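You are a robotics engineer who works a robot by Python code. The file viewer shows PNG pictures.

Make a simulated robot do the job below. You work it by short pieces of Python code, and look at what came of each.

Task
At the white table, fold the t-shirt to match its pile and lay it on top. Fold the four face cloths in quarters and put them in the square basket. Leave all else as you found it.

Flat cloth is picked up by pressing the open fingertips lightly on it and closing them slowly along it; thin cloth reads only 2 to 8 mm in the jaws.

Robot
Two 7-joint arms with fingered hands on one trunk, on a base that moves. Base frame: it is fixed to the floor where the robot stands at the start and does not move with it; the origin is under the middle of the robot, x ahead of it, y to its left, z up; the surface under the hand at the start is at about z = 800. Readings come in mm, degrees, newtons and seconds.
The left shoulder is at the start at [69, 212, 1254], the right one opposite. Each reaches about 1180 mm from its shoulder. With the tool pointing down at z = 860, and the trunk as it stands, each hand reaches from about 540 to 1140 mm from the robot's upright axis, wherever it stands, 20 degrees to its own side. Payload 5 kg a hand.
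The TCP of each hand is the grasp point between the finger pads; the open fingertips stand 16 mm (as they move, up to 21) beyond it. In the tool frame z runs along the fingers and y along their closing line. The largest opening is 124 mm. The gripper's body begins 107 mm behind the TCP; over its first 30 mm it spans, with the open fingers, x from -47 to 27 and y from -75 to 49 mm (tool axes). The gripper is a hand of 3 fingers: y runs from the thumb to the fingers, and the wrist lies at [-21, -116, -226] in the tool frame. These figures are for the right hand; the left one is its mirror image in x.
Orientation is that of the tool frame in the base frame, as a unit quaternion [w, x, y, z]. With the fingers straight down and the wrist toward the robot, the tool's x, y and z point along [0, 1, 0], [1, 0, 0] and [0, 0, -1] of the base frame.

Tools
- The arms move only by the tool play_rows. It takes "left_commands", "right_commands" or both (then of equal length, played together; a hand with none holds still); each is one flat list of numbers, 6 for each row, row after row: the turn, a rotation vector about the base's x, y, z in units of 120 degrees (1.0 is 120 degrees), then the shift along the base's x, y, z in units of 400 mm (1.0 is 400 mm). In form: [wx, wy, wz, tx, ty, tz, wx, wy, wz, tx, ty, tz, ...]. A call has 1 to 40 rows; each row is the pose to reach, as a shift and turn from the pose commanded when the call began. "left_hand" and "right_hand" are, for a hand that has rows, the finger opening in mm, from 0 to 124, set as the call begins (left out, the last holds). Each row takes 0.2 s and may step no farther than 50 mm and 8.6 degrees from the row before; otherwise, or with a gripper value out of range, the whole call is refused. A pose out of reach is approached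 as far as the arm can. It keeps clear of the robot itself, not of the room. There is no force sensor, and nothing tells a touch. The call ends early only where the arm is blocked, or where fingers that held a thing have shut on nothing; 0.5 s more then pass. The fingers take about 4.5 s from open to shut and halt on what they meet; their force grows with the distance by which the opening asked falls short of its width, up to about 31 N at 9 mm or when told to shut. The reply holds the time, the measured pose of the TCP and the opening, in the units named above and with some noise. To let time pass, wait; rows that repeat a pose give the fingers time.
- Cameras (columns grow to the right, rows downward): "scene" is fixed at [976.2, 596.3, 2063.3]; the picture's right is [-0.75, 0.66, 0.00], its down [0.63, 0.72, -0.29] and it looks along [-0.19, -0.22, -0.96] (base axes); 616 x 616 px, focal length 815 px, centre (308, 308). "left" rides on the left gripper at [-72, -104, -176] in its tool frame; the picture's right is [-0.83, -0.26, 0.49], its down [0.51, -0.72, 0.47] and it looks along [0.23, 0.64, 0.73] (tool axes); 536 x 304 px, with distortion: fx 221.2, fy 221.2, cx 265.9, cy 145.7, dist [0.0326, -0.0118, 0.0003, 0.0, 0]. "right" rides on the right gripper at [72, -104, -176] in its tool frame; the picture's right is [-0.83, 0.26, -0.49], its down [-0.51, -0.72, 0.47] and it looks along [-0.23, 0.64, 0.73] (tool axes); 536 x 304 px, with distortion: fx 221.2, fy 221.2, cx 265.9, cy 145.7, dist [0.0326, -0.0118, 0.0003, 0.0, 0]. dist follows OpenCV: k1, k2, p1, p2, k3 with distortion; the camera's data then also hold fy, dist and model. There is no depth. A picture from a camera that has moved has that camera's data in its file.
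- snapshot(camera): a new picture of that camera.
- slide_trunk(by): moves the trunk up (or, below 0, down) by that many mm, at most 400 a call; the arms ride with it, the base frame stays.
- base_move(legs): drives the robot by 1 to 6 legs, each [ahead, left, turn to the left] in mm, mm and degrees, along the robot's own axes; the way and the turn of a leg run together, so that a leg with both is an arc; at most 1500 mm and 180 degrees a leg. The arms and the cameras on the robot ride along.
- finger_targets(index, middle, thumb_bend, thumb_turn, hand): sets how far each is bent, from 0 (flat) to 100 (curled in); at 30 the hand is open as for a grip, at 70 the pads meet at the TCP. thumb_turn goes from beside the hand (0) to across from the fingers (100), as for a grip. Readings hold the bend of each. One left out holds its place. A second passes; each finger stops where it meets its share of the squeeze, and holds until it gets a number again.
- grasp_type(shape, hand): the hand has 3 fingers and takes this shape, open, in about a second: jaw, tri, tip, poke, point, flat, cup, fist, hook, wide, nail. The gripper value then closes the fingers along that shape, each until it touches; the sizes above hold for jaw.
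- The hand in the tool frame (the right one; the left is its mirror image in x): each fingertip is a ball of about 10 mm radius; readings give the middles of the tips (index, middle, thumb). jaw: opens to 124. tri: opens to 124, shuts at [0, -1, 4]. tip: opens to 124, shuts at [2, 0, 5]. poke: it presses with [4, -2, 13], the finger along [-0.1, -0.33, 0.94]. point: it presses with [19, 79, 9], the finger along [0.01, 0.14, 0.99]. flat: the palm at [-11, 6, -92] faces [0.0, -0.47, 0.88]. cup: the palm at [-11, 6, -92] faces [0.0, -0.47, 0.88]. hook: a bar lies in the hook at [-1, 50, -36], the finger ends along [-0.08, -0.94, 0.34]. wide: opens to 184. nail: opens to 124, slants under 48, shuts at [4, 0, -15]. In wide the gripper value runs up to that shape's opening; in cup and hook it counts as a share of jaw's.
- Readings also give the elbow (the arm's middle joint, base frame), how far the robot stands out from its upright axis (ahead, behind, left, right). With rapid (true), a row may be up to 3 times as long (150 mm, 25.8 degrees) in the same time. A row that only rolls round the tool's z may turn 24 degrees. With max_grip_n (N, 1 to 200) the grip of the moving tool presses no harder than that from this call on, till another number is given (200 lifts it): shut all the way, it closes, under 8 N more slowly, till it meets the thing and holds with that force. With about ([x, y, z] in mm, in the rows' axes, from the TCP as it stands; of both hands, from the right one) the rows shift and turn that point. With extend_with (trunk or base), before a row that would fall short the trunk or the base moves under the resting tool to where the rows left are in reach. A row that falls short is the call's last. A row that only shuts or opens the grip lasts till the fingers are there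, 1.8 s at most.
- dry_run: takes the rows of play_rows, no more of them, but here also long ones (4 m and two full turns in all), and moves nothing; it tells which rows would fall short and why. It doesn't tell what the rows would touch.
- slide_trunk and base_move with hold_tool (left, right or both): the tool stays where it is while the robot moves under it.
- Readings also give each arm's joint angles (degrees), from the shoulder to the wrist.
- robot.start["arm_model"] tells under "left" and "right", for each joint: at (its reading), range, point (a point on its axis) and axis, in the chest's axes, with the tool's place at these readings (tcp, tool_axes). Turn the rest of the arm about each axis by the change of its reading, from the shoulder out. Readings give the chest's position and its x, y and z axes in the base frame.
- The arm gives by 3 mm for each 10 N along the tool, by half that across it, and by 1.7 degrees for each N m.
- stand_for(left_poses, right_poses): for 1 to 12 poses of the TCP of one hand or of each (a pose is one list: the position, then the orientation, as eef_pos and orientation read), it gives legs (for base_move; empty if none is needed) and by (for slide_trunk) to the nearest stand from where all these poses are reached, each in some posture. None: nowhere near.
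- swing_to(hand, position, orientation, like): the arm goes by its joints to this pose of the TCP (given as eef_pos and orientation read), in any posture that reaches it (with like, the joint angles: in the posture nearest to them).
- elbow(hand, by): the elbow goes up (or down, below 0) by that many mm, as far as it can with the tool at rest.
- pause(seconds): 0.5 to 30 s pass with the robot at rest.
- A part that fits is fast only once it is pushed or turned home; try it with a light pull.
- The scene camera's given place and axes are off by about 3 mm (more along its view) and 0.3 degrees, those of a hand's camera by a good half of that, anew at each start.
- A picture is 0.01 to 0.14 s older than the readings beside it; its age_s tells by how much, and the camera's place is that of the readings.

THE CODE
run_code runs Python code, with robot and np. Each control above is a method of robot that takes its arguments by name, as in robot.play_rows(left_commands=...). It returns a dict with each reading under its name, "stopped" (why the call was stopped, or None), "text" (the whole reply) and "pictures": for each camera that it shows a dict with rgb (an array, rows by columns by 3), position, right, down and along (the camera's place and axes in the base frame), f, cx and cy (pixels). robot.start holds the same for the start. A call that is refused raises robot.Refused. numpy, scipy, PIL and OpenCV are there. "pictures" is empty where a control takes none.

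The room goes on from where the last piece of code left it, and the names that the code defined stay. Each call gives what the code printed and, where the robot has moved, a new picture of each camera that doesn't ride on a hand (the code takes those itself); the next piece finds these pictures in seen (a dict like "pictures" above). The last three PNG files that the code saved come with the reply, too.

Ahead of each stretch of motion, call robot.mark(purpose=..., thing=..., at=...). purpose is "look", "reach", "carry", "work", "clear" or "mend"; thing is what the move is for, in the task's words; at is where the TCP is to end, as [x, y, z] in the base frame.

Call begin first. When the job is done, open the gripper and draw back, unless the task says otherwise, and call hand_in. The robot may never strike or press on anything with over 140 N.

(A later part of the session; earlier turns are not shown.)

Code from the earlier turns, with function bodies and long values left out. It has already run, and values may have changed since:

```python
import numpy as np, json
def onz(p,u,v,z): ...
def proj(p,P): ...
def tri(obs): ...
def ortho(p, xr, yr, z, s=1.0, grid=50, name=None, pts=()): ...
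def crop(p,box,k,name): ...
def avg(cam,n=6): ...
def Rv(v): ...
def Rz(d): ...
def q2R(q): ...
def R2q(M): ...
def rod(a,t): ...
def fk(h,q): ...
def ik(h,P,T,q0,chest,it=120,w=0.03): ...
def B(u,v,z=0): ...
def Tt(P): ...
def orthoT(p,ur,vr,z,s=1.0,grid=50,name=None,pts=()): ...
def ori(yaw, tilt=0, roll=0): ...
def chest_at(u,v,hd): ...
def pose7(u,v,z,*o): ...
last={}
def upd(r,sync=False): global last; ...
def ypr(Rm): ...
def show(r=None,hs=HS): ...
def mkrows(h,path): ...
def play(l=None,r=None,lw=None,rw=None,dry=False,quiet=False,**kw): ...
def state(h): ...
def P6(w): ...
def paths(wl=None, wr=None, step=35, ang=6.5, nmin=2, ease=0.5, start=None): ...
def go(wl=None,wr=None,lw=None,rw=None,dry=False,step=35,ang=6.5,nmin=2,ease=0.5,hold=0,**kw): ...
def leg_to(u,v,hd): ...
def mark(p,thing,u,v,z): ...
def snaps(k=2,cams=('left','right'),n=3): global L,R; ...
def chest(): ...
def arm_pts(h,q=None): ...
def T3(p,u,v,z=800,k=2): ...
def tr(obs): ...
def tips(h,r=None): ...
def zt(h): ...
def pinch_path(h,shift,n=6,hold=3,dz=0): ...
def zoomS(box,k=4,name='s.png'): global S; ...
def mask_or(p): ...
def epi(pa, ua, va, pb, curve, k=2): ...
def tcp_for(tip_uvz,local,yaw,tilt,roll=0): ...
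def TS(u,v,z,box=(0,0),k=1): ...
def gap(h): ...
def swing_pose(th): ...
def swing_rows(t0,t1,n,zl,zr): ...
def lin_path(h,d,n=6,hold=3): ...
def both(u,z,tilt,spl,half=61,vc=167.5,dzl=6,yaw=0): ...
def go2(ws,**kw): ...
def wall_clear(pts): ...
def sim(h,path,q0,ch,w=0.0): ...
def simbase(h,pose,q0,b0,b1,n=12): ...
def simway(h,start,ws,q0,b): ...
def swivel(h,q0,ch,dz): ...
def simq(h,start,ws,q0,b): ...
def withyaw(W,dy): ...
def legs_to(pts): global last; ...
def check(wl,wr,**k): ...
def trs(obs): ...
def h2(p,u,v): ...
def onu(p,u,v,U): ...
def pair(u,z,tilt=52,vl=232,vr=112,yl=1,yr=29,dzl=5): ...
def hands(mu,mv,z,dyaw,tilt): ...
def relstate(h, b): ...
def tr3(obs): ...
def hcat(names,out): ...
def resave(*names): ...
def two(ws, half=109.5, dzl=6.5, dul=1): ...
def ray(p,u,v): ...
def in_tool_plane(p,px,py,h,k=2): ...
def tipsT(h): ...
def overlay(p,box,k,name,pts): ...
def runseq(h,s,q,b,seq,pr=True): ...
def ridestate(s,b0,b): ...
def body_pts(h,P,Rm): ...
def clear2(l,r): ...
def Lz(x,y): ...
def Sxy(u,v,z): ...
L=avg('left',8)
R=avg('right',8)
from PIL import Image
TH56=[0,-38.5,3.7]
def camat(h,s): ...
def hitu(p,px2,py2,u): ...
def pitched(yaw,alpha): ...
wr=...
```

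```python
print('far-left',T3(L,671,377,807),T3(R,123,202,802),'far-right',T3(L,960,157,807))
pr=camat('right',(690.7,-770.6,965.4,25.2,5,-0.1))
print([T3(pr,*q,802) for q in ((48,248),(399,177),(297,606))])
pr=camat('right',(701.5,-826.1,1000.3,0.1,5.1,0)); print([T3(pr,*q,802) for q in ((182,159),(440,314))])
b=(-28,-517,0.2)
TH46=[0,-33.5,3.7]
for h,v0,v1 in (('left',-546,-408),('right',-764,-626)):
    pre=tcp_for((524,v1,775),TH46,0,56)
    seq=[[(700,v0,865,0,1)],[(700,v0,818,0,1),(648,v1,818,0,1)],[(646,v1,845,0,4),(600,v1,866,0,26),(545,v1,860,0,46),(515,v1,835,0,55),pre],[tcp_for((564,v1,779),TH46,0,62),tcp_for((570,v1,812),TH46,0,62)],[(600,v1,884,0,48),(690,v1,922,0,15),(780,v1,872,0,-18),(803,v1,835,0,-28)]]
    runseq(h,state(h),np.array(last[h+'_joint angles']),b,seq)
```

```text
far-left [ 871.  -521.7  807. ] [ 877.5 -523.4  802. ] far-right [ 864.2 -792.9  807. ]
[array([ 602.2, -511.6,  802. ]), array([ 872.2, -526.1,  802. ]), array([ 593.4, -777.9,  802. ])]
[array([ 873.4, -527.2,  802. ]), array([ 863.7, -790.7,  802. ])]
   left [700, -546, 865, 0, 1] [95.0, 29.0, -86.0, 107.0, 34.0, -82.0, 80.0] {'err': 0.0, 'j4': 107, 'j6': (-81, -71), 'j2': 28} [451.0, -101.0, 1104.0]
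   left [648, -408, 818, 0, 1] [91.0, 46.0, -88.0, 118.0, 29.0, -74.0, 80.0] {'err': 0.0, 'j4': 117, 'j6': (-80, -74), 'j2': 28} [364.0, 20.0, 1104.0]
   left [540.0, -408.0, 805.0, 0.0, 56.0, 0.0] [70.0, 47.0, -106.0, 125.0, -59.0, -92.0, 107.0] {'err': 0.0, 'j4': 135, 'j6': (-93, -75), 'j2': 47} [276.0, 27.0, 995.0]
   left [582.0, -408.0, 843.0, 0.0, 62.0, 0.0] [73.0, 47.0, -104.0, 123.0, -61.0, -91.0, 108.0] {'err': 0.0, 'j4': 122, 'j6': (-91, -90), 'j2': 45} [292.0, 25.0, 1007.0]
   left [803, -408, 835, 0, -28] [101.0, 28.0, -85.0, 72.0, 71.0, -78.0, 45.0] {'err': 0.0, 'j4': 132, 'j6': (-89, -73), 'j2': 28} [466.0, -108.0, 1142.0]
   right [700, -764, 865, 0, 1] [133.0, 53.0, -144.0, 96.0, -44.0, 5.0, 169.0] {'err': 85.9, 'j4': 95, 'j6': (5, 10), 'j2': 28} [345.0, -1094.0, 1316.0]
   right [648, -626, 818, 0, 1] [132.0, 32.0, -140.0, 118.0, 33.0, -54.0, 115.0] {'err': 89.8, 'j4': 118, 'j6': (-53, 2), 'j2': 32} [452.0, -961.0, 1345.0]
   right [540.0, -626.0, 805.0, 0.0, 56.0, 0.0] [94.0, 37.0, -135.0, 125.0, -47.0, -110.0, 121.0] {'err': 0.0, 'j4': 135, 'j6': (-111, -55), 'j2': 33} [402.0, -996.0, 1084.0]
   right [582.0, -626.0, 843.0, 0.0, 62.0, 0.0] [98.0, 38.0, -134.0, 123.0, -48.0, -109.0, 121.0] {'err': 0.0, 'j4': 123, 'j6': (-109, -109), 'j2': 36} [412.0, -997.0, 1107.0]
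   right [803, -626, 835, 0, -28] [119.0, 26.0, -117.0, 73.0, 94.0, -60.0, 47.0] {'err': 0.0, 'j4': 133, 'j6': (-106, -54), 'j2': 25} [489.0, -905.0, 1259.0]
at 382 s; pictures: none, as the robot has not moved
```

```python
show()
for via in ([(955,-740,912,35,8),(880,-735,935,40,14),(780,-740,915,28,10),(700,-764,865,0,1)],
            [(955,-740,912,35,8),(890,-700,935,35,22),(780,-720,915,18,14),(700,-764,865,0,1)],
            [(955,-740,912,33,5),(890,-750,940,25,-5),(780,-760,915,10,-8),(700,-764,865,0,1)],
            [(955,-740,912,33,2),(890,-750,940,35,-12),(780,-760,915,25,-12),(700,-764,865,0,1)]):
    print(via)
    _,r=paths(None,via); res=sim('right',r,last['right_joint angles'],chest())
    print(np.array([x[0] for x in res]).round()[::2].tolist(),round(max(x[1] for x in res),1))
    d=go(None,via,dry=True)
```

```text
t 382.1 stopped None robot [ -28. -517.] 0.2 chest z 1263.4
  left [ 840.7 -465.9  994.8] [-12.3  -3.2  -0.2] err [ 0.7 -0.9 -0.2] w 56.0 bend [52.0, 52.0, 52.0, 100.0] 
     tips [[-8.2, 38.5, 4.9], [15.8, 38.2, 4.9], [-0.3, -39.0, 3.8]] q [106.  32. -78.  87.  58. -71.  45.]
  right [ 967.4 -730.8  879.7] [33.2  8.9  0.1] err [ 1.4 -0.8 -0.3] w 37.9 bend [58.0, 59.0, 57.0, 100.0] 
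     tips [[7.8, 28.3, 4.7], [-16.0, 28.5, 5.2], [-0.2, -29.2, 3.0]] q [ 126.   26. -141.   58.  -12.   17.  129.]
[(955, -740, 912, 35, 8), (880, -735, 935, 40, 14), (780, -740, 915, 28, 10), (700, -764, 865, 0, 1)]
[[128.0, 27.0, -142.0, 60.0, -12.0, 19.0, 129.0], [133.0, 35.0, -139.0, 73.0, -14.0, 15.0, 124.0], [139.0, 42.0, -144.0, 92.0, -59.0, 4.0, 169.0], [139.0, 47.0, -144.0, 96.0, -55.0, 6.0, 169.0], [136.0, 50.0, -144.0, 96.0, -49.0, 7.0, 169.0], [133.0, 52.0, -144.0, 95.0, -43.0, 5.0, 169.0]] 85.3
right hand would fall short: row 10, 11 (row 10: joint 5, 7 at its end (1 is at the shoulder); short by 16.0 mm and 7.0 degrees; another posture of the arm reaches the last pose; with extend_with the robot looks for a place from which the rows are in reach)
right fingertips at the last pose, as now bent (base frame): [[876.0, -581.0, 860.0], [881.0, -604.0, 860.0], [822.0, -601.0, 861.0]]
[(955, -740, 912, 35, 8), (890, -700, 935, 35, 22), (780, -720, 915, 18, 14), (700, -764, 865, 0, 1)]
[[128.0, 27.0, -142.0, 60.0, -12.0, 19.0, 129.0], [131.0, 35.0, -138.0, 75.0, -13.0, 8.0, 125.0], [136.0, 41.0, -140.0, 93.0, -13.0, -8.0, 124.0], [140.0, 43.0, -144.0, 107.0, 21.0, -26.0, 100.0], [141.0, 45.0, -144.0, 112.0, 33.0, -37.0, 97.0], [140.0, 46.0, -144.0, 113.0, 40.0, -41.0, 96.0]] 0.0
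every row is in reach
right fingertips at the last pose, as now bent (base frame): [[876.0, -581.0, 860.0], [881.0, -604.0, 860.0], [822.0, -601.0, 861.0]]
[(955, -740, 912, 33, 5), (890, -750, 940, 25, -5), (780, -760, 915, 10, -8), (700, -764, 865, 0, 1)]
[[129.0, 26.0, -144.0, 60.0, -14.0, 19.0, 134.0], [136.0, 28.0, -144.0, 69.0, -45.0, 27.0, 169.0], [138.0, 35.0, -144.0, 76.0, -42.0, 29.0, 169.0], [137.0, 44.0, -144.0, 86.0, -41.0, 21.0, 169.0], [133.0, 52.0, -144.0, 95.0, -43.0, 5.0, 169.0]] 85.3
right hand would fall short: row 6, 7, 8, 9 (row 6: joint 5, 7 at its end (1 is at the shoulder); short by 11.0 mm and 2.0 degrees; another posture of the arm reaches the last pose; with extend_with the robot looks for a place from which the rows are in reach)
right fingertips at the last pose, as now bent (base frame): [[876.0, -581.0, 860.0], [881.0, -604.0, 860.0], [822.0, -601.0, 861.0]]
[(955, -740, 912, 33, 2), (890, -750, 940, 35, -12), (780, -760, 915, 25, -12), (700, -764, 865, 0, 1)]
[[129.0, 25.0, -144.0, 58.0, -17.0, 21.0, 137.0], [133.0, 24.0, -144.0, 60.0, -35.0, 36.0, 154.0], [139.0, 31.0, -144.0, 77.0, -50.0, 33.0, 169.0], [139.0, 38.0, -144.0, 84.0, -48.0, 31.0, 169.0], [137.0, 46.0, -144.0, 90.0, -46.0, 20.0, 169.0], [133.0, 52.0, -144.0, 95.0, -43.0, 5.0, 169.0]] 85.3
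right hand would fall short: row 9, 10, 11 (row 9: joint 5, 7 at its end (1 is at the shoulder); short by 6.0 mm and 2.0 degrees; another posture of the arm reaches the last pose; with extend_with the robot looks for a place from which the rows are in reach)
right fingertips at the last pose, as now bent (base frame): [[876.0, -581.0, 860.0], [881.0, -604.0, 860.0], [822.0, -601.0, 861.0]]
at 382 s; pictures: scene
```

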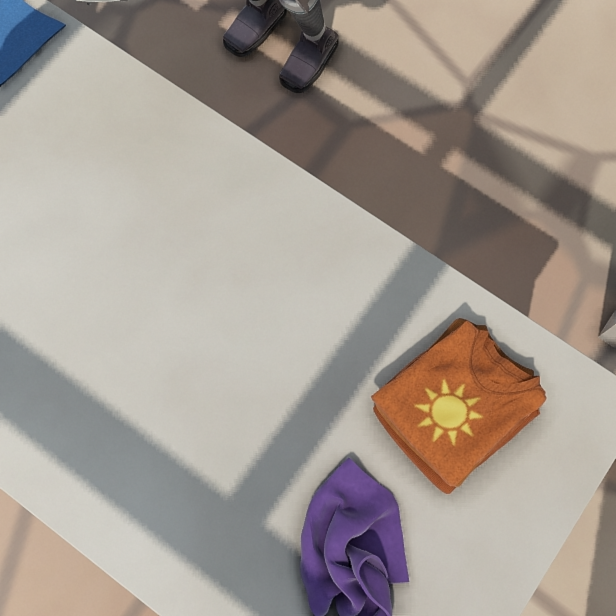

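```python
wr=[(958,-737,895,34,8),(948,-743,918,35,9),(885,-705,938,35,22),(780,-722,915,18,14),(700,-757,880,0,1)]
wl=[(840,-465,994,-12,-3),(838,-466,992,-12,-3),(810,-470,980,-10,-2),(745,-505,935,-4,0),(700,-538,887,0,1)]
check(wl,wr); l,r=paths(wl,wr,step=30); print(clear2(l,r))
d=go(wl,wr,dry=True,step=30)
if 'every row is in reach' in d['text']:
    x=play(l[:4],r[:4],quiet=True)
    mark('reach','blue face cloth',700,-757,880)
    x=play(l[4:],r[4:],lw=30,rw=30)
    snaps()
    orthoT(R,(540,940),(-850,-450),802,2.0,50,'c1.png')
    orthoT(L,(540,940),(-850,-450),807,2.0,50,'c2.png')
    hcat(['c1.png','c2.png'],'c.png')
```

```text
left 11 err 0.0 wall 692 j4 108.0 q [ 97.  30. -85. 108.  36. -82.  79.] elb [ 446.  -95. 1116.]
right 11 err 0.0 wall 1348 j4 114.0 q [ 141.   45. -144.  114.   42.  -42.   96.] elb [  370. -1055.  1379.]
cams 75
15
every row is in reach
left fingertips at the last pose, as now bent (base frame): [[840.0, -374.0, 883.0], [834.0, -351.0, 883.0], [763.0, -383.0, 882.0]]
right fingertips at the last pose, as now bent (base frame): [[874.0, -574.0, 875.0], [879.0, -598.0, 875.0], [820.0, -594.0, 876.0]]
t 386.9 stopped None robot [ -28. -517.] 0.2 chest z 1262.8
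  left [ 700.6 -539.1  886.8] [-0.2  0.7  0. ] err [ 0.6 -1.1 -0.2] w 28.8 bend [60.0, 60.0, 61.0, 100.0] 
     tips [[-8.6, 23.5, 4.6], [14.8, 25.2, 4.7], [-0.4, -26.4, 3.7]] q [ 97.  30. -86. 108.  36. -82.  79.]
  right [ 701.3 -757.8  880.2] [0.1 1.  0.1] err [ 1.3 -0.8  0.2] w 28.1 bend [60.0, 60.0, 61.0, 100.0] 
     tips [[8.5, 24.1, 4.7], [-15.7, 25.5, 4.9], [0.3, -26.5, 4.7]] q [ 138.   48. -140.  114.   43.  -44.   92.]
at 387 s; pictures: scene, c1.png, c2.png, c.png
```

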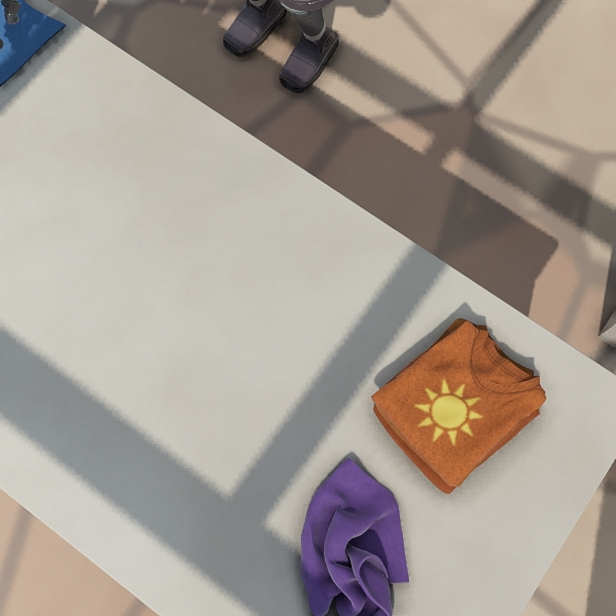

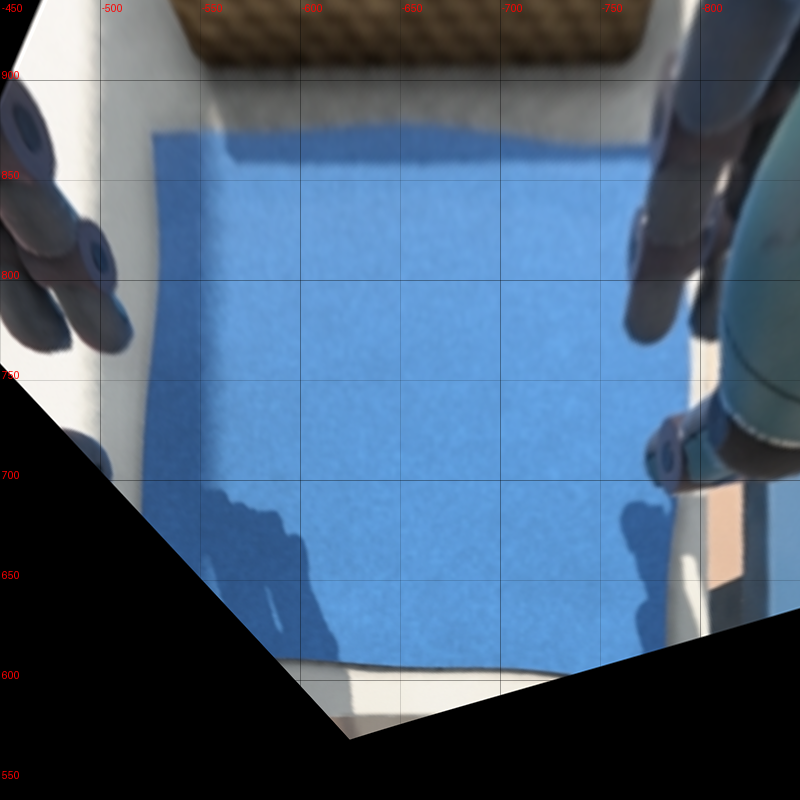

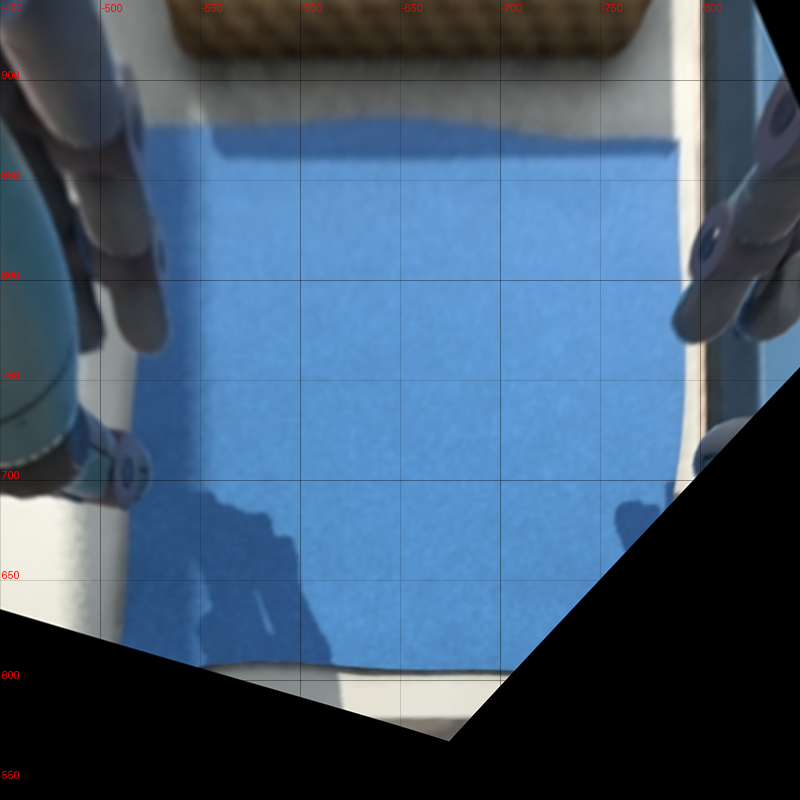

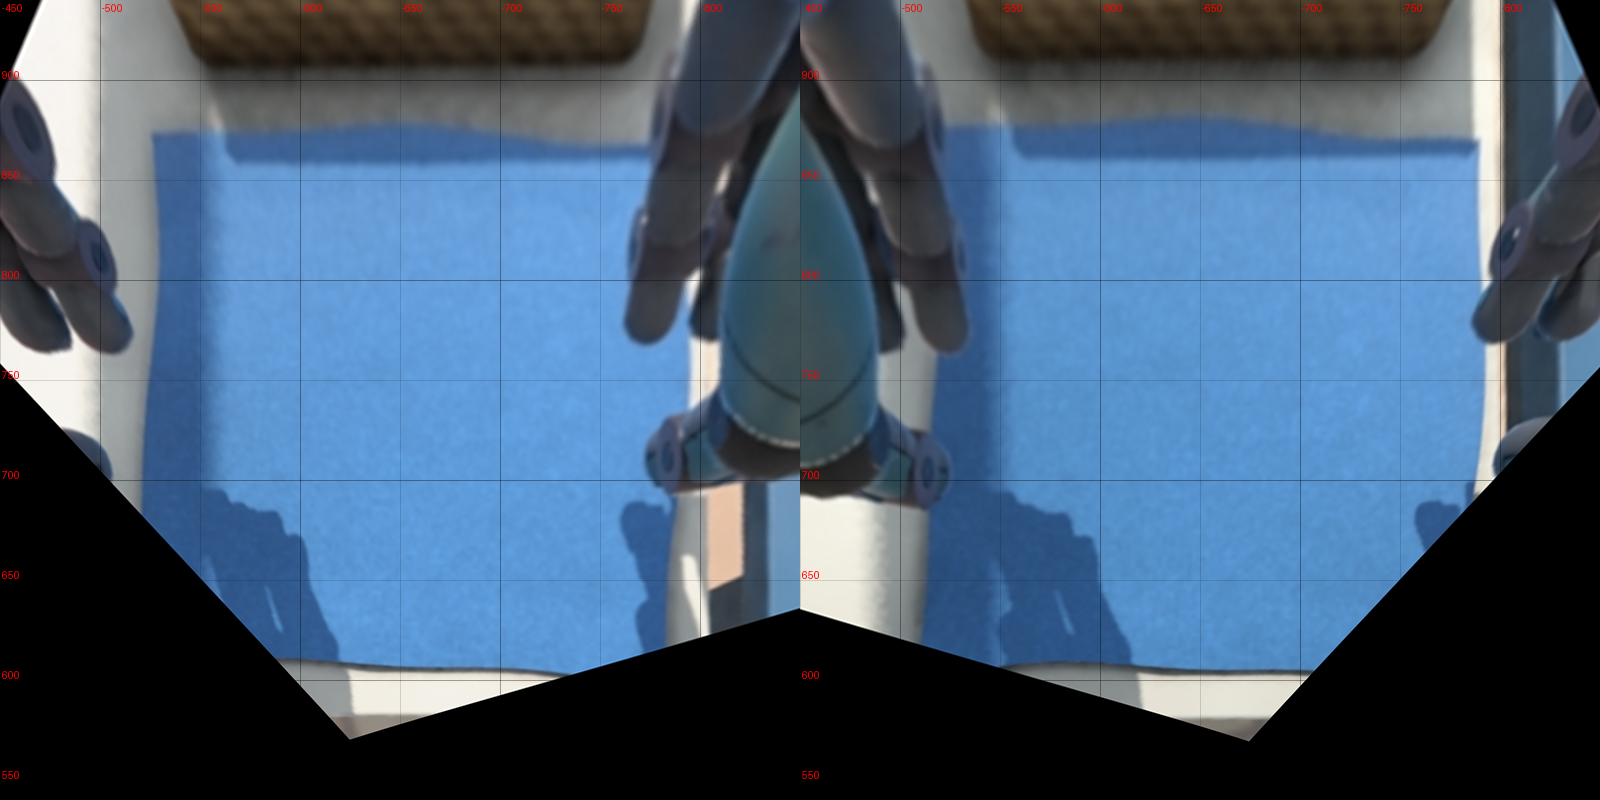

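```python
crop(R,(60,0,300,130),5,'a.png'); crop(L,(236,0,476,130),5,'b.png')
print(Tt(np.array(last['right_elbow'])).round(),Tt(np.array(last['left_elbow'])).round())
def simall(h,q,s,v1,yg):
    sg=1 if h=='right' else -1
    pre=tcp_for((524,v1-sg*44*np.tan(np.radians(abs(yg))),775),TH46,yg,56)
    seq=[[(700,s[1],818,0,1),(648,v1,818,0,1)],[(646,v1,845,0,4),(600,v1,866,yg/2,26),(545,pre[1],860,yg,46),(515,pre[1],835,yg,55),pre],[tcp_for((564,v1,779),TH46,yg,60),tcp_for((570,v1,812),TH46,yg,58)],[(600,v1,884,yg,48),(690,v1,922,0,15),(780,v1,872,0,-18),(803,v1,835,0,-28)]]
    runseq(h,s,q,b,seq)
for yg in (0,10): simall('right',np.array(last['right_joint angles']),state('right'),-628,yg)
```

```text
[  362. -1069.  1358.] [ 447.  -95. 1120.]
   right [648, -628, 818, 0, 1] [127.0, 37.0, -133.0, 118.0, 34.0, -57.0, 108.0] {'err': 0.0, 'j4': 118, 'j6': (-57, -43), 'j2': 37} [438.0, -994.0, 1304.0]
   right [540.0, -628.0, 805.0, 0.0, 56.0, 0.0] [94.0, 38.0, -136.0, 125.0, -47.0, -110.0, 122.0] {'err': 0.0, 'j4': 135, 'j6': (-111, -59), 'j2': 35} [402.0, -997.0, 1085.0]
   right [585.0, -628.0, 842.0, 0.0, 58.0, 0.0] [99.0, 39.0, -134.0, 125.0, -44.0, -106.0, 121.0] {'err': 0.0, 'j4': 124, 'j6': (-108, -106), 'j2': 36} [410.0, -1004.0, 1117.0]
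   right [803, -628, 835, 0, -28] [119.0, 26.0, -118.0, 73.0, 94.0, -60.0, 47.0] {'err': 0.0, 'j4': 133, 'j6': (-103, -54), 'j2': 25} [489.0, -905.0, 1262.0]
   right [648, -628, 818, 0, 1] [127.0, 37.0, -133.0, 118.0, 34.0, -57.0, 108.0] {'err': 0.0, 'j4': 118, 'j6': (-57, -43), 'j2': 37} [438.0, -994.0, 1304.0]
   right [539.0, -633.0, 805.0, 10.0, 56.0, 0.0] [100.0, 40.0, -143.0, 125.0, -52.0, -101.0, 127.0] {'err': 0.0, 'j4': 135, 'j6': (-102, -59), 'j2': 38} [402.0, -1017.0, 1123.0]
   right [584.0, -625.0, 842.0, 10.0, 58.0, 0.0] [105.0, 41.0, -141.0, 125.0, -49.0, -98.0, 127.0] {'err': 0.0, 'j4': 124, 'j6': (-100, -98), 'j2': 38} [411.0, -1019.0, 1153.0]
   right [803, -628, 835, 0, -28] [124.0, 23.0, -128.0, 73.0, 102.0, -54.0, 46.0] {'err': 0.0, 'j4': 133, 'j6': (-94, -45), 'j2': 22} [495.0, -885.0, 1297.0]
at 387 s; pictures: a.png, b.png
```

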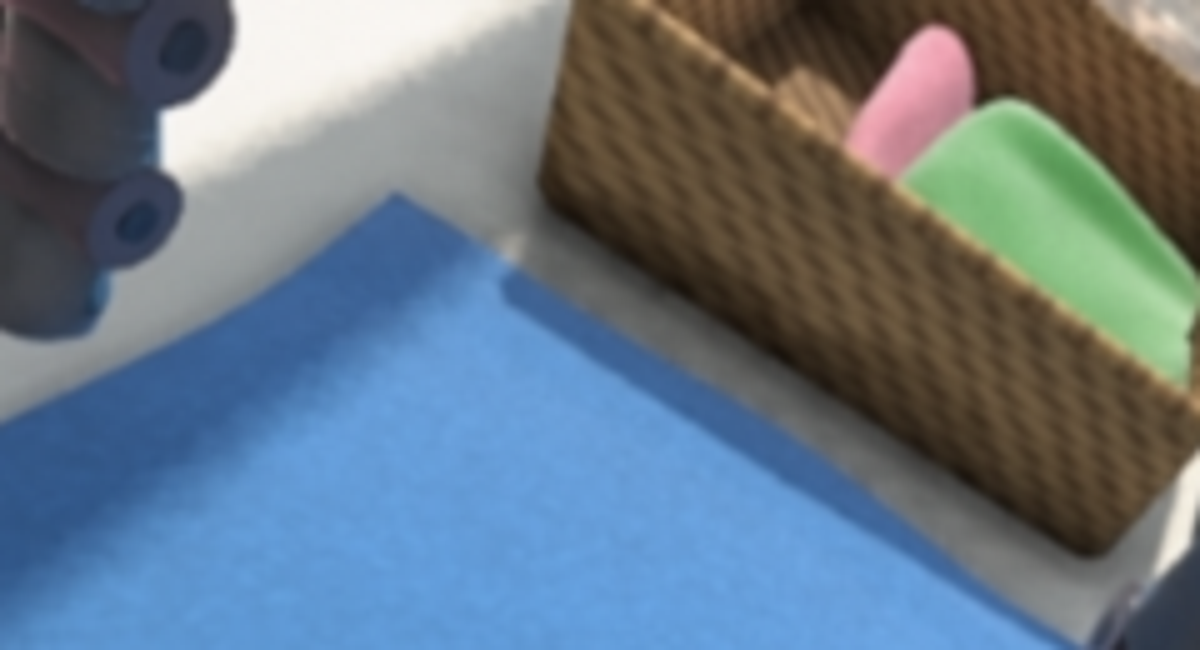

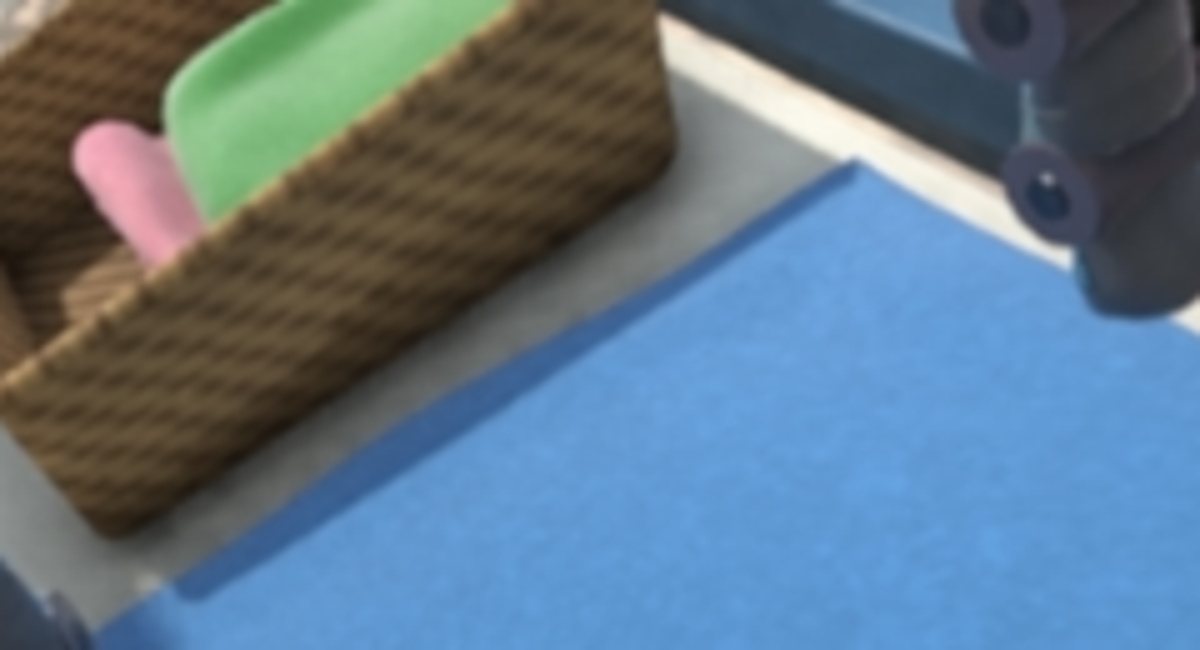

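```python
mark('work','blue face cloth: slide its edge to the table edge',651,-643,811.5)
x=go([(700,-541,835,0,1),(700,-541,819,0,1)],[(700,-759,828,0,1),(700,-759,811.5,0,1)],step=18,hold=1)
eL=Tt(np.array(last['left_eef_pos']))[2]-819; eR=Tt(np.array(last['right_eef_pos']))[2]-811.5
print(eL,eR)
if 1.2<eL<5.5 and 1.2<eR<6:
    x=go([(680,-480,819,1,1),(645,-425,819,1.7,1)],[(683,-698,811.5,1,1),(651,-643,811.5,1.7,1)],step=18)
    snaps()
    orthoT(R,(500,900),(-730,-330),802,2.0,50,'c1.png')
    orthoT(L,(500,900),(-730,-330),807,2.0,50,'c2.png')
    hcat(['c1.png','c2.png'],'c.png')
```

```text
t 388.4 stopped None robot [ -28. -517.] 0.2 chest z 1262.5
  left [ 700.5 -541.8  822.4] [-0.2  0.8 -0.1] err [ 0.5 -0.8  3.4] w 29.1 bend [60.0, 60.0, 61.0, 100.0] 
     tips [[-8.2, 24.6, 5.1], [14.8, 25.2, 4.7], [-0.6, -24.8, 4.3]] q [ 93.  29. -88. 104.  31. -78.  81.]
  right [ 701.1 -759.8  814.9] [0.1 1.  0.1] err [ 1.1 -0.8  3.4] w 28.5 bend [60.0, 60.0, 61.0, 100.0] 
     tips [[8.5, 24.1, 4.7], [-15.7, 25.5, 4.9], [-0.1, -25.1, 3.8]] q [ 121.   52. -124.  110.   37.  -48.   86.]
3.3999999999999773 3.3999999999999773
t 390.5 stopped None robot [ -28. -517.] 0.2 chest z 1263.4
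  left [ 645.9 -426.5  822.5] [ 1.6  1.3 -0.2] err [ 0.9 -1.5  3.5] w 29.5 bend [60.0, 60.0, 60.0, 100.0] 
     tips [[-8.2, 24.6, 5.1], [14.8, 25.2, 4.7], [0.3, -26.4, 4.4]] q [ 91.  44. -88. 117.  29. -76.  82.]
  right [ 653.1 -644.5  815.3] [1.5 1.  0. ] err [ 2.1 -1.5  3.8] w 29.7 bend [60.0, 60.0, 60.0, 100.0] 
     tips [[8.4, 24.8, 5.2], [-14.6, 24.7, 4.9], [0.2, -25.8, 4.3]] q [ 117.   44. -121.  117.   33.  -60.   96.]
at 391 s; pictures: scene, c1.png, c2.png, c.png
```

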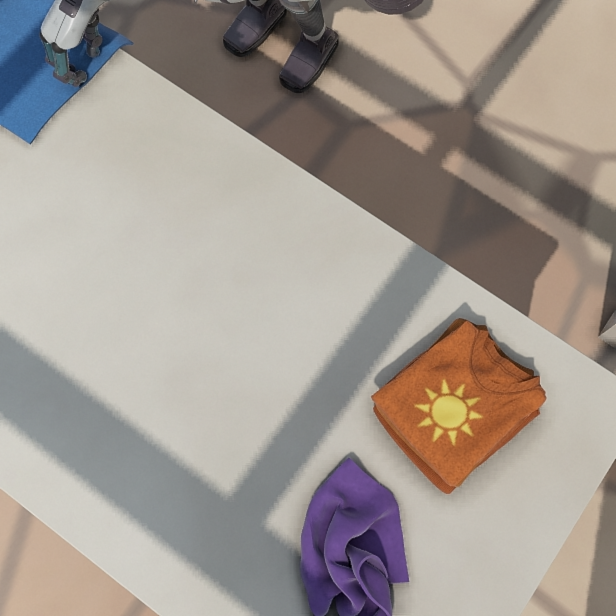

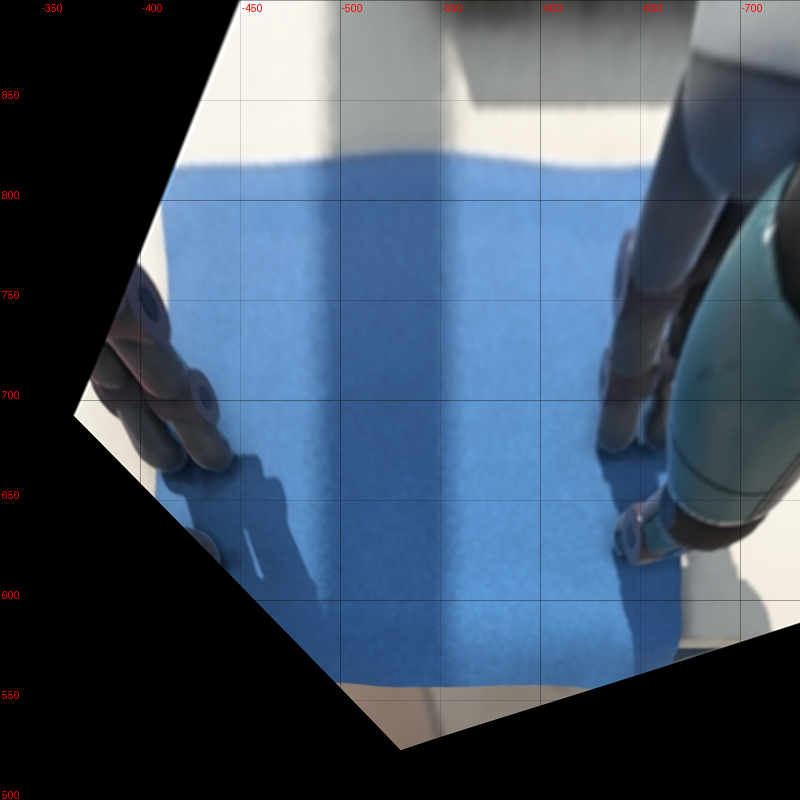

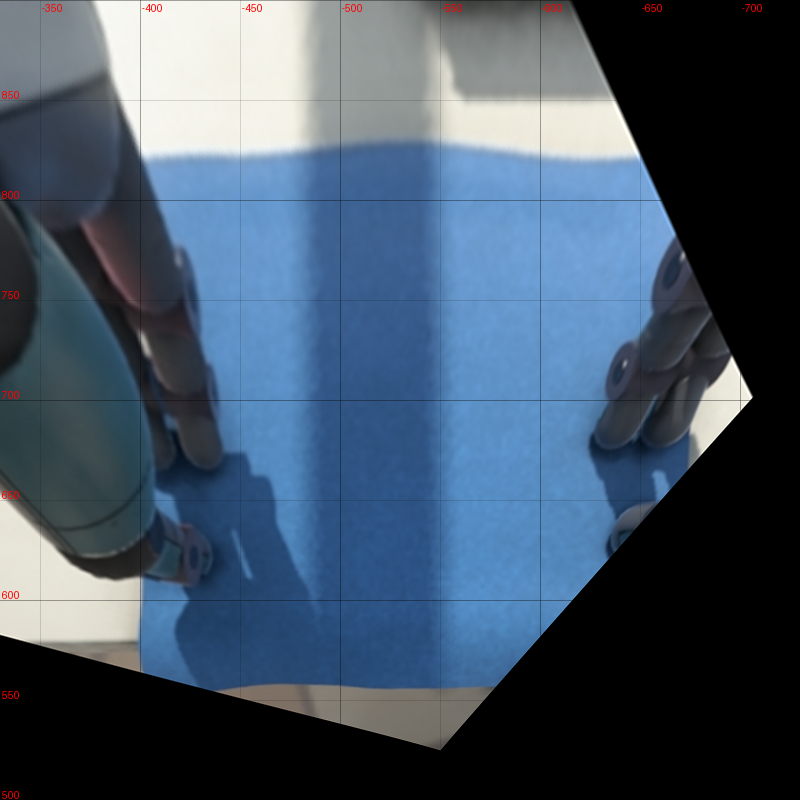

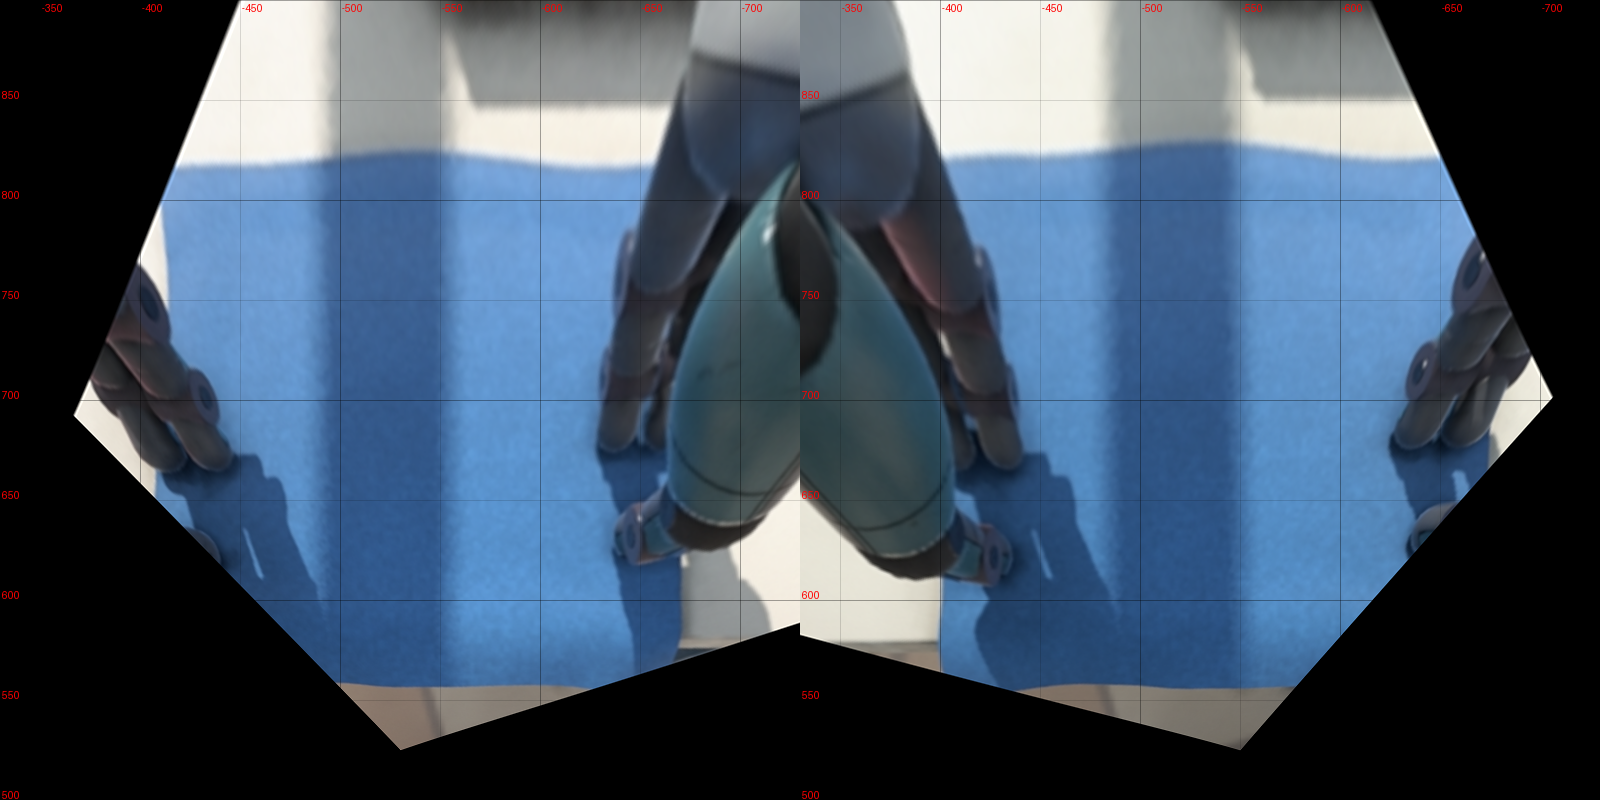

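```python
vl,vr=-426,-644
x=go([(641,-425,819,1.7,1),(640,-425.5,826,1,1.5),(638,vl,844,0,3)],[(647,-643,811.5,1.7,1),(646,-643.5,819,1,1.5),(640,vr,837,0,3)],step=10,quiet=True)
preL=tcp_for((524,vl,776),TH46,0,56); preR=tcp_for((523,vr,771),TH46,0,56)
wl=[(600,vl,864,0,26),(548,vl,858,0,46),(517,vl,834,0,55),preL]
wr=[(600,vr,858,0,26),(547,vr,852,0,46),(516,vr,828,0,55),preR]
check(wl,wr); l,r=paths(wl,wr); print(clear2(l,r))
d=go(wl,wr,dry=True)
if 'every row is in reach' in d['text']:
    mark('reach','blue face cloth: its near corners',*preR[:3])
    x=go(wl,wr,lw=46,rw=46)
    snaps()
    overlay(L,(150,60,400,304),4,'a.png',tips('left'))
    overlay(R,(136,60,386,304),4,'b.png',tips('right'))
```

```text
left 10 err 0.0 wall 564 j4 134.0 q [  71.   45. -107.  124.  -58.  -94.  107.] elb [288.  10. 993.]
right 10 err 0.0 wall 1279 j4 134.0 q [  93.   40. -134.  124.  -49. -107.  121.] elb [  381. -1019.  1081.]
cams 74
14
every row is in reach
left fingertips at the last pose, as now bent (base frame): [[639.0, -304.0, 824.0], [634.0, -281.0, 824.0], [609.0, -302.0, 782.0]]
right fingertips at the last pose, as now bent (base frame): [[682.0, -501.0, 819.0], [687.0, -525.0, 819.0], [655.0, -515.0, 777.0]]
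t 395.0 stopped None robot [ -28. -517.] 0.2 chest z 1263.1
  left [ 540.6 -426.4  804.7] [ 0.  56.   0.1] err [ 1.  -0.4 -1.1] w 43.6 bend [55.0, 55.0, 57.0, 100.0] 
     tips [[-9.1, 31.9, 4.5], [15.1, 32.9, 5.5], [-0.5, -34.3, 4.3]] q [  71.   45. -107.  124.  -58.  -93.  107.]
  right [ 539.4 -645.2  800.8] [ 0.2 55.9 -0. ] err [ 0.8 -1.2 -0. ] w 46.3 bend [55.0, 55.0, 55.0, 100.0] 
     tips [[8.2, 33.8, 5.4], [-16.6, 33.1, 3.7], [0.4, -34.3, 3.7]] q [  79.   48. -117.  124.  -56.  -96.  113.]
at 395 s; pictures: scene, right.png, a.png, b.png
```

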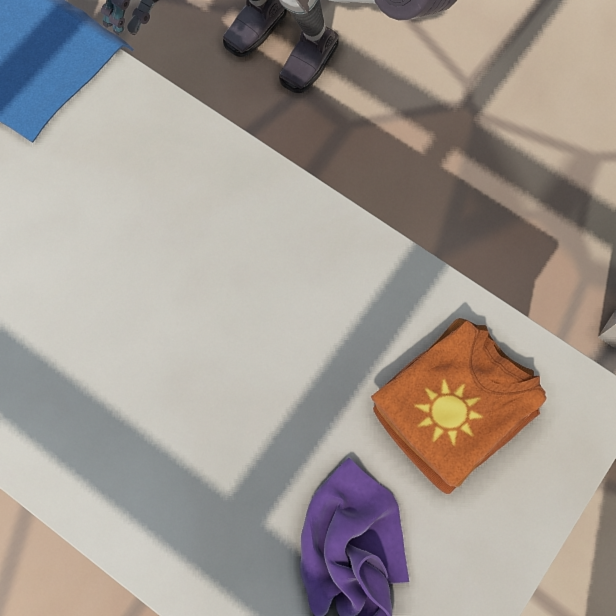

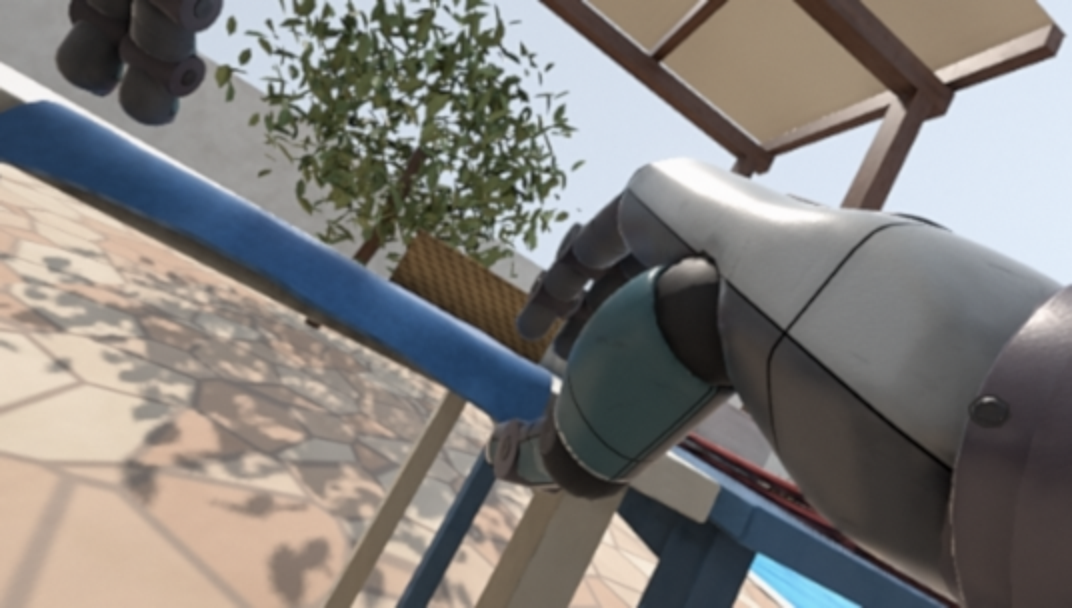

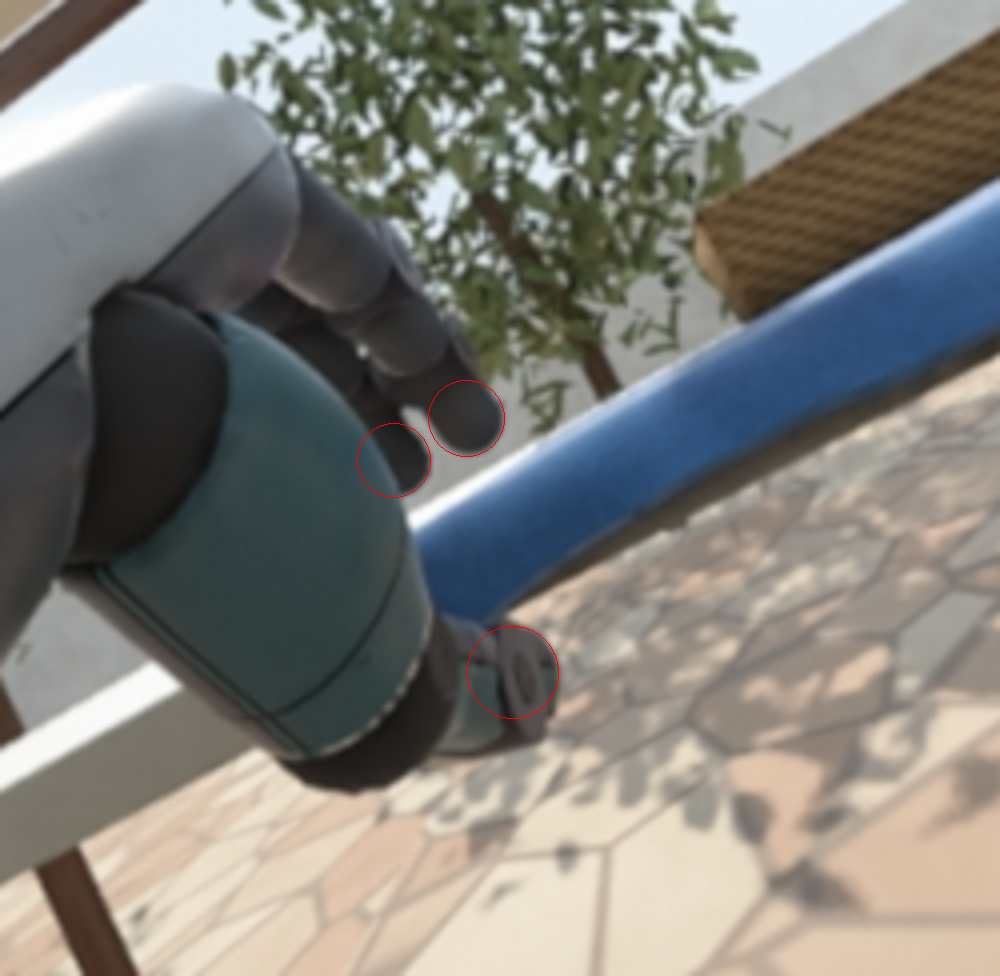

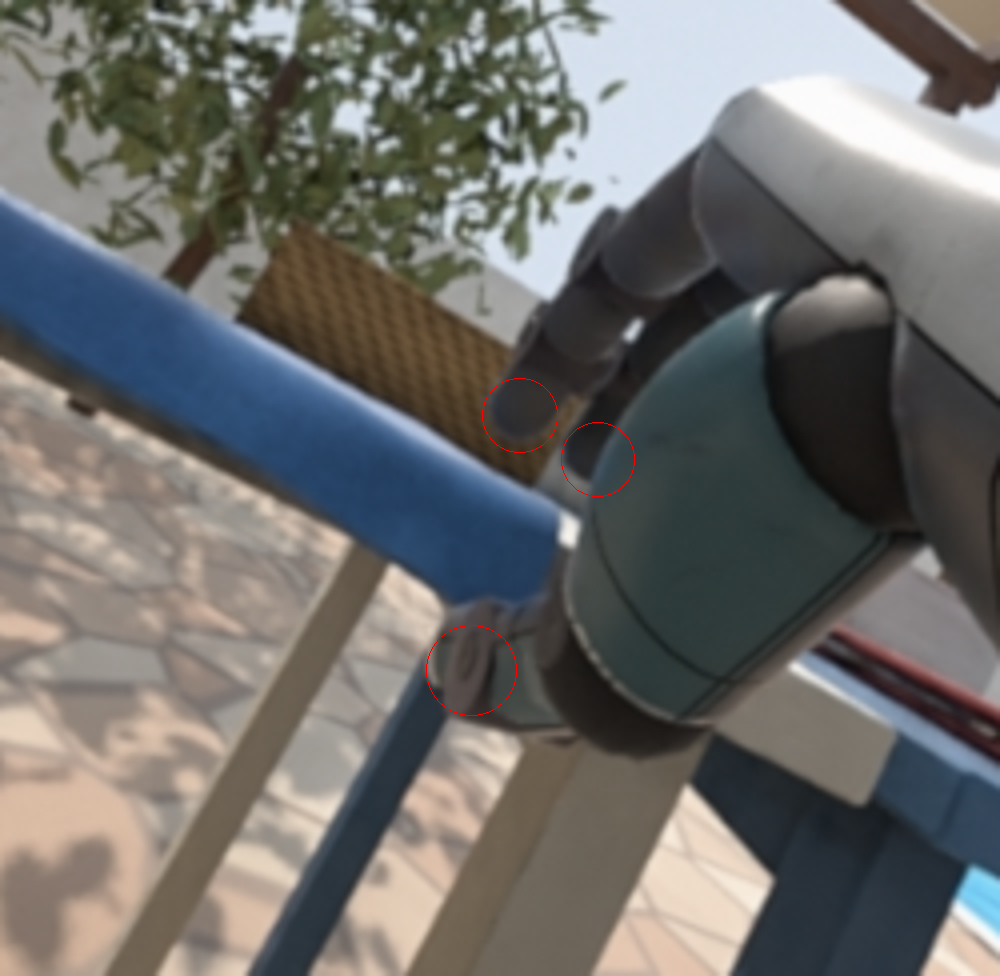

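```python
S=avg('scene',4)
crop(S,(70,0,170,100),9,'a.png')
for z in (770,780,790): print(z,TS(133,50,z))
for nm,p,q in (('L edge near thumb',L,((150+505/4)*2,(60+608/4)*2)),('L edge mid',L,((150+850/4)*2,(60+400/4)*2)),('R edge near thumb',R,((136+443/4)*2,(60+605/4)*2)),('R edge mid',R,((136+130/4)*2,(60+395/4)*2)),('R left corner',R,(0,161)),('R table bottom',R,((136+860/4)*2,(60+805/4)*2))):
    print(nm,[hitu(p,*q,u).tolist() for u in (555,565,579)])
print('leg',[hitu(R,570,495,u).tolist() for u in (600,640,680)])
Image.open('left.png').save('left.png')
```

```text
770 [ 557.3 -406.7  770. ]
780 [ 561.4 -400.7  780. ]
790 [ 565.4 -394.7  790. ]
L edge near thumb [[555.0, -422.0, 781.6], [565.0, -418.4, 780.0], [579.0, -413.5, 777.8]]
L edge mid [[555.0, -519.1, 787.3], [565.0, -520.0, 786.0], [579.0, -521.3, 784.1]]
R edge near thumb [[555.0, -642.1, 774.1], [565.0, -645.2, 772.3], [579.0, -649.6, 769.8]]
R edge mid [[555.0, -551.4, 783.7], [565.0, -550.4, 782.4], [579.0, -549.1, 780.5]]
R left corner [[555.0, -417.4, 776.9], [565.0, -410.4, 775.2], [579.0, -400.6, 772.9]]
R table bottom [[555.0, -780.6, 778.8], [565.0, -790.0, 777.2], [579.0, -803.1, 775.0]]
leg [[600.0, -724.2, 748.2], [640.0, -746.9, 738.4], [680.0, -769.5, 728.6]]
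at 395 s; pictures: a.png, left.png
```

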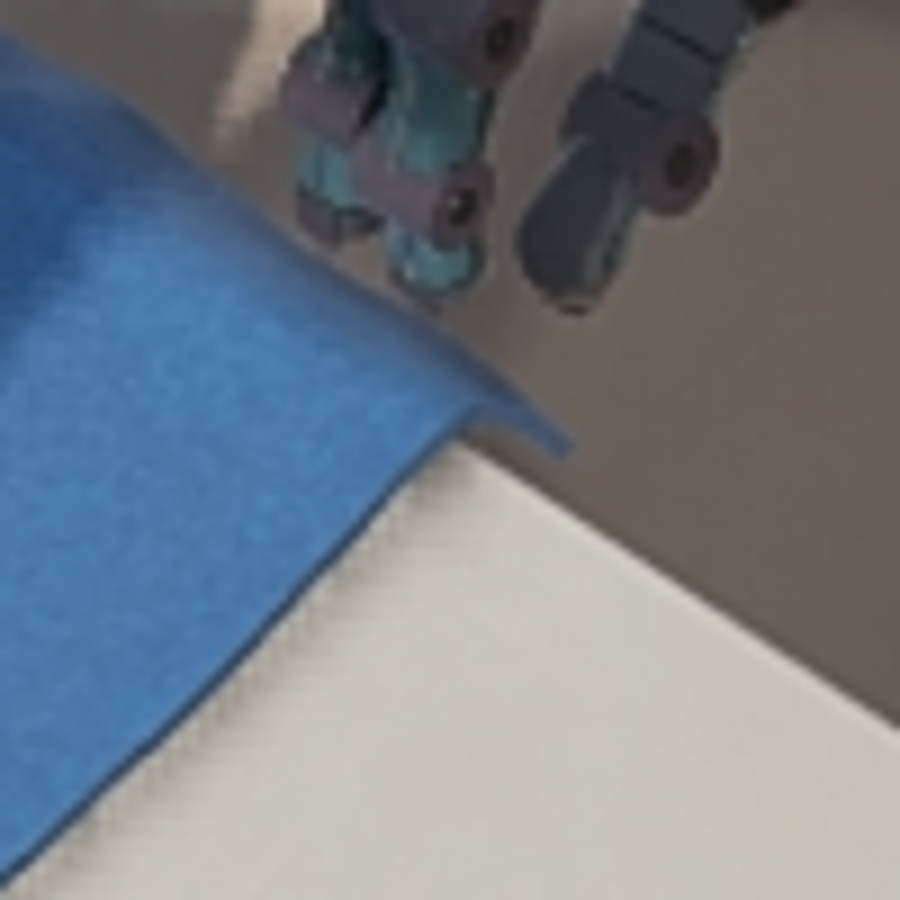

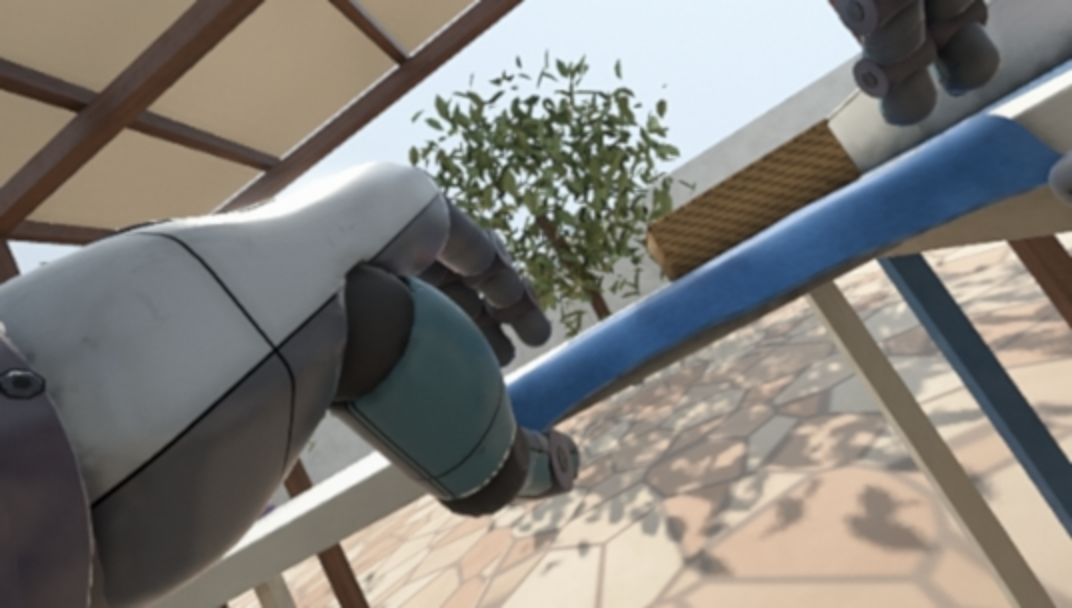

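```python
tp=[(538,765,59),(555,763,61),(567,764,61),(565,776,61),(565,799,60),(569,812,57)]
wl=[tcp_for((u,vl,z),TH56,0,t) for u,z,t in tp]
wr=[tcp_for((u-1,vr,z-6.5),TH56,0,t) for u,z,t in tp]
check(wl,wr)
x=go(wl[:3],wr[:3],lw=56,rw=56,step=11,quiet=True)
print(tipsT('left').round(1),tipsT('right').round(1))
x=go(wl[3:],wr[3:],step=11)
print(tipsT('left').round(1),tipsT('right').round(1))
snaps()
overlay(L,(150,60,400,304),4,'a.png',tips('left'))
overlay(R,(136,60,386,304),4,'b.png',tips('right'))
```

```text
left 3 err 0.0 wall 579 j4 124.0 q [  76.   46. -104.  124.  -53.  -90.  106.] elb [ 305.   13. 1016.]
right 3 err 0.0 wall 1282 j4 125.0 q [  83.   48. -114.  125.  -52.  -93.  112.] elb [  321. -1065.  1058.]
cams 74
[[ 605.6 -435.8  828.7]
 [ 605.1 -411.7  828.7]
 [ 568.1 -425.5  763.6]] [[ 604.  -636.5  823.8]
 [ 604.  -661.1  824.1]
 [ 567.6 -645.4  757.3]]
t 398.4 stopped None robot [ -28. -517.] 0.2 chest z 1262.8
  left [ 587.4 -427.1  846.1] [-0.4 56.9  0.4] err [ 0.5 -1.1 -0.2] w 53.1 bend [52.0, 52.0, 54.0, 100.0] 
     tips [[-9.1, 36.9, 5.0], [15.0, 36.6, 4.7], [1.1, -38.3, 4.1]] q [  76.   46. -104.  124.  -53.  -90.  105.]
  right [ 586.3 -644.9  839.6] [ 0.1 57.3 -0. ] err [ 0.5 -0.9 -0.2] w 54.3 bend [52.0, 52.0, 55.0, 100.0] 
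     tips [[8.4, 38.0, 4.1], [-16.2, 38.1, 4.0], [-0.8, -39.2, 4.3]] q [  83.   48. -114.  124.  -52.  -93.  112.]
[[ 611.7 -436.3  874.3]
 [ 611.3 -412.2  874.3]
 [ 569.9 -425.8  811.8]] [[ 610.3 -636.5  869.4]
 [ 610.3 -661.1  869.5]
 [ 568.8 -645.7  804.3]]
at 399 s; pictures: scene, right.png, a.png, b.png
```

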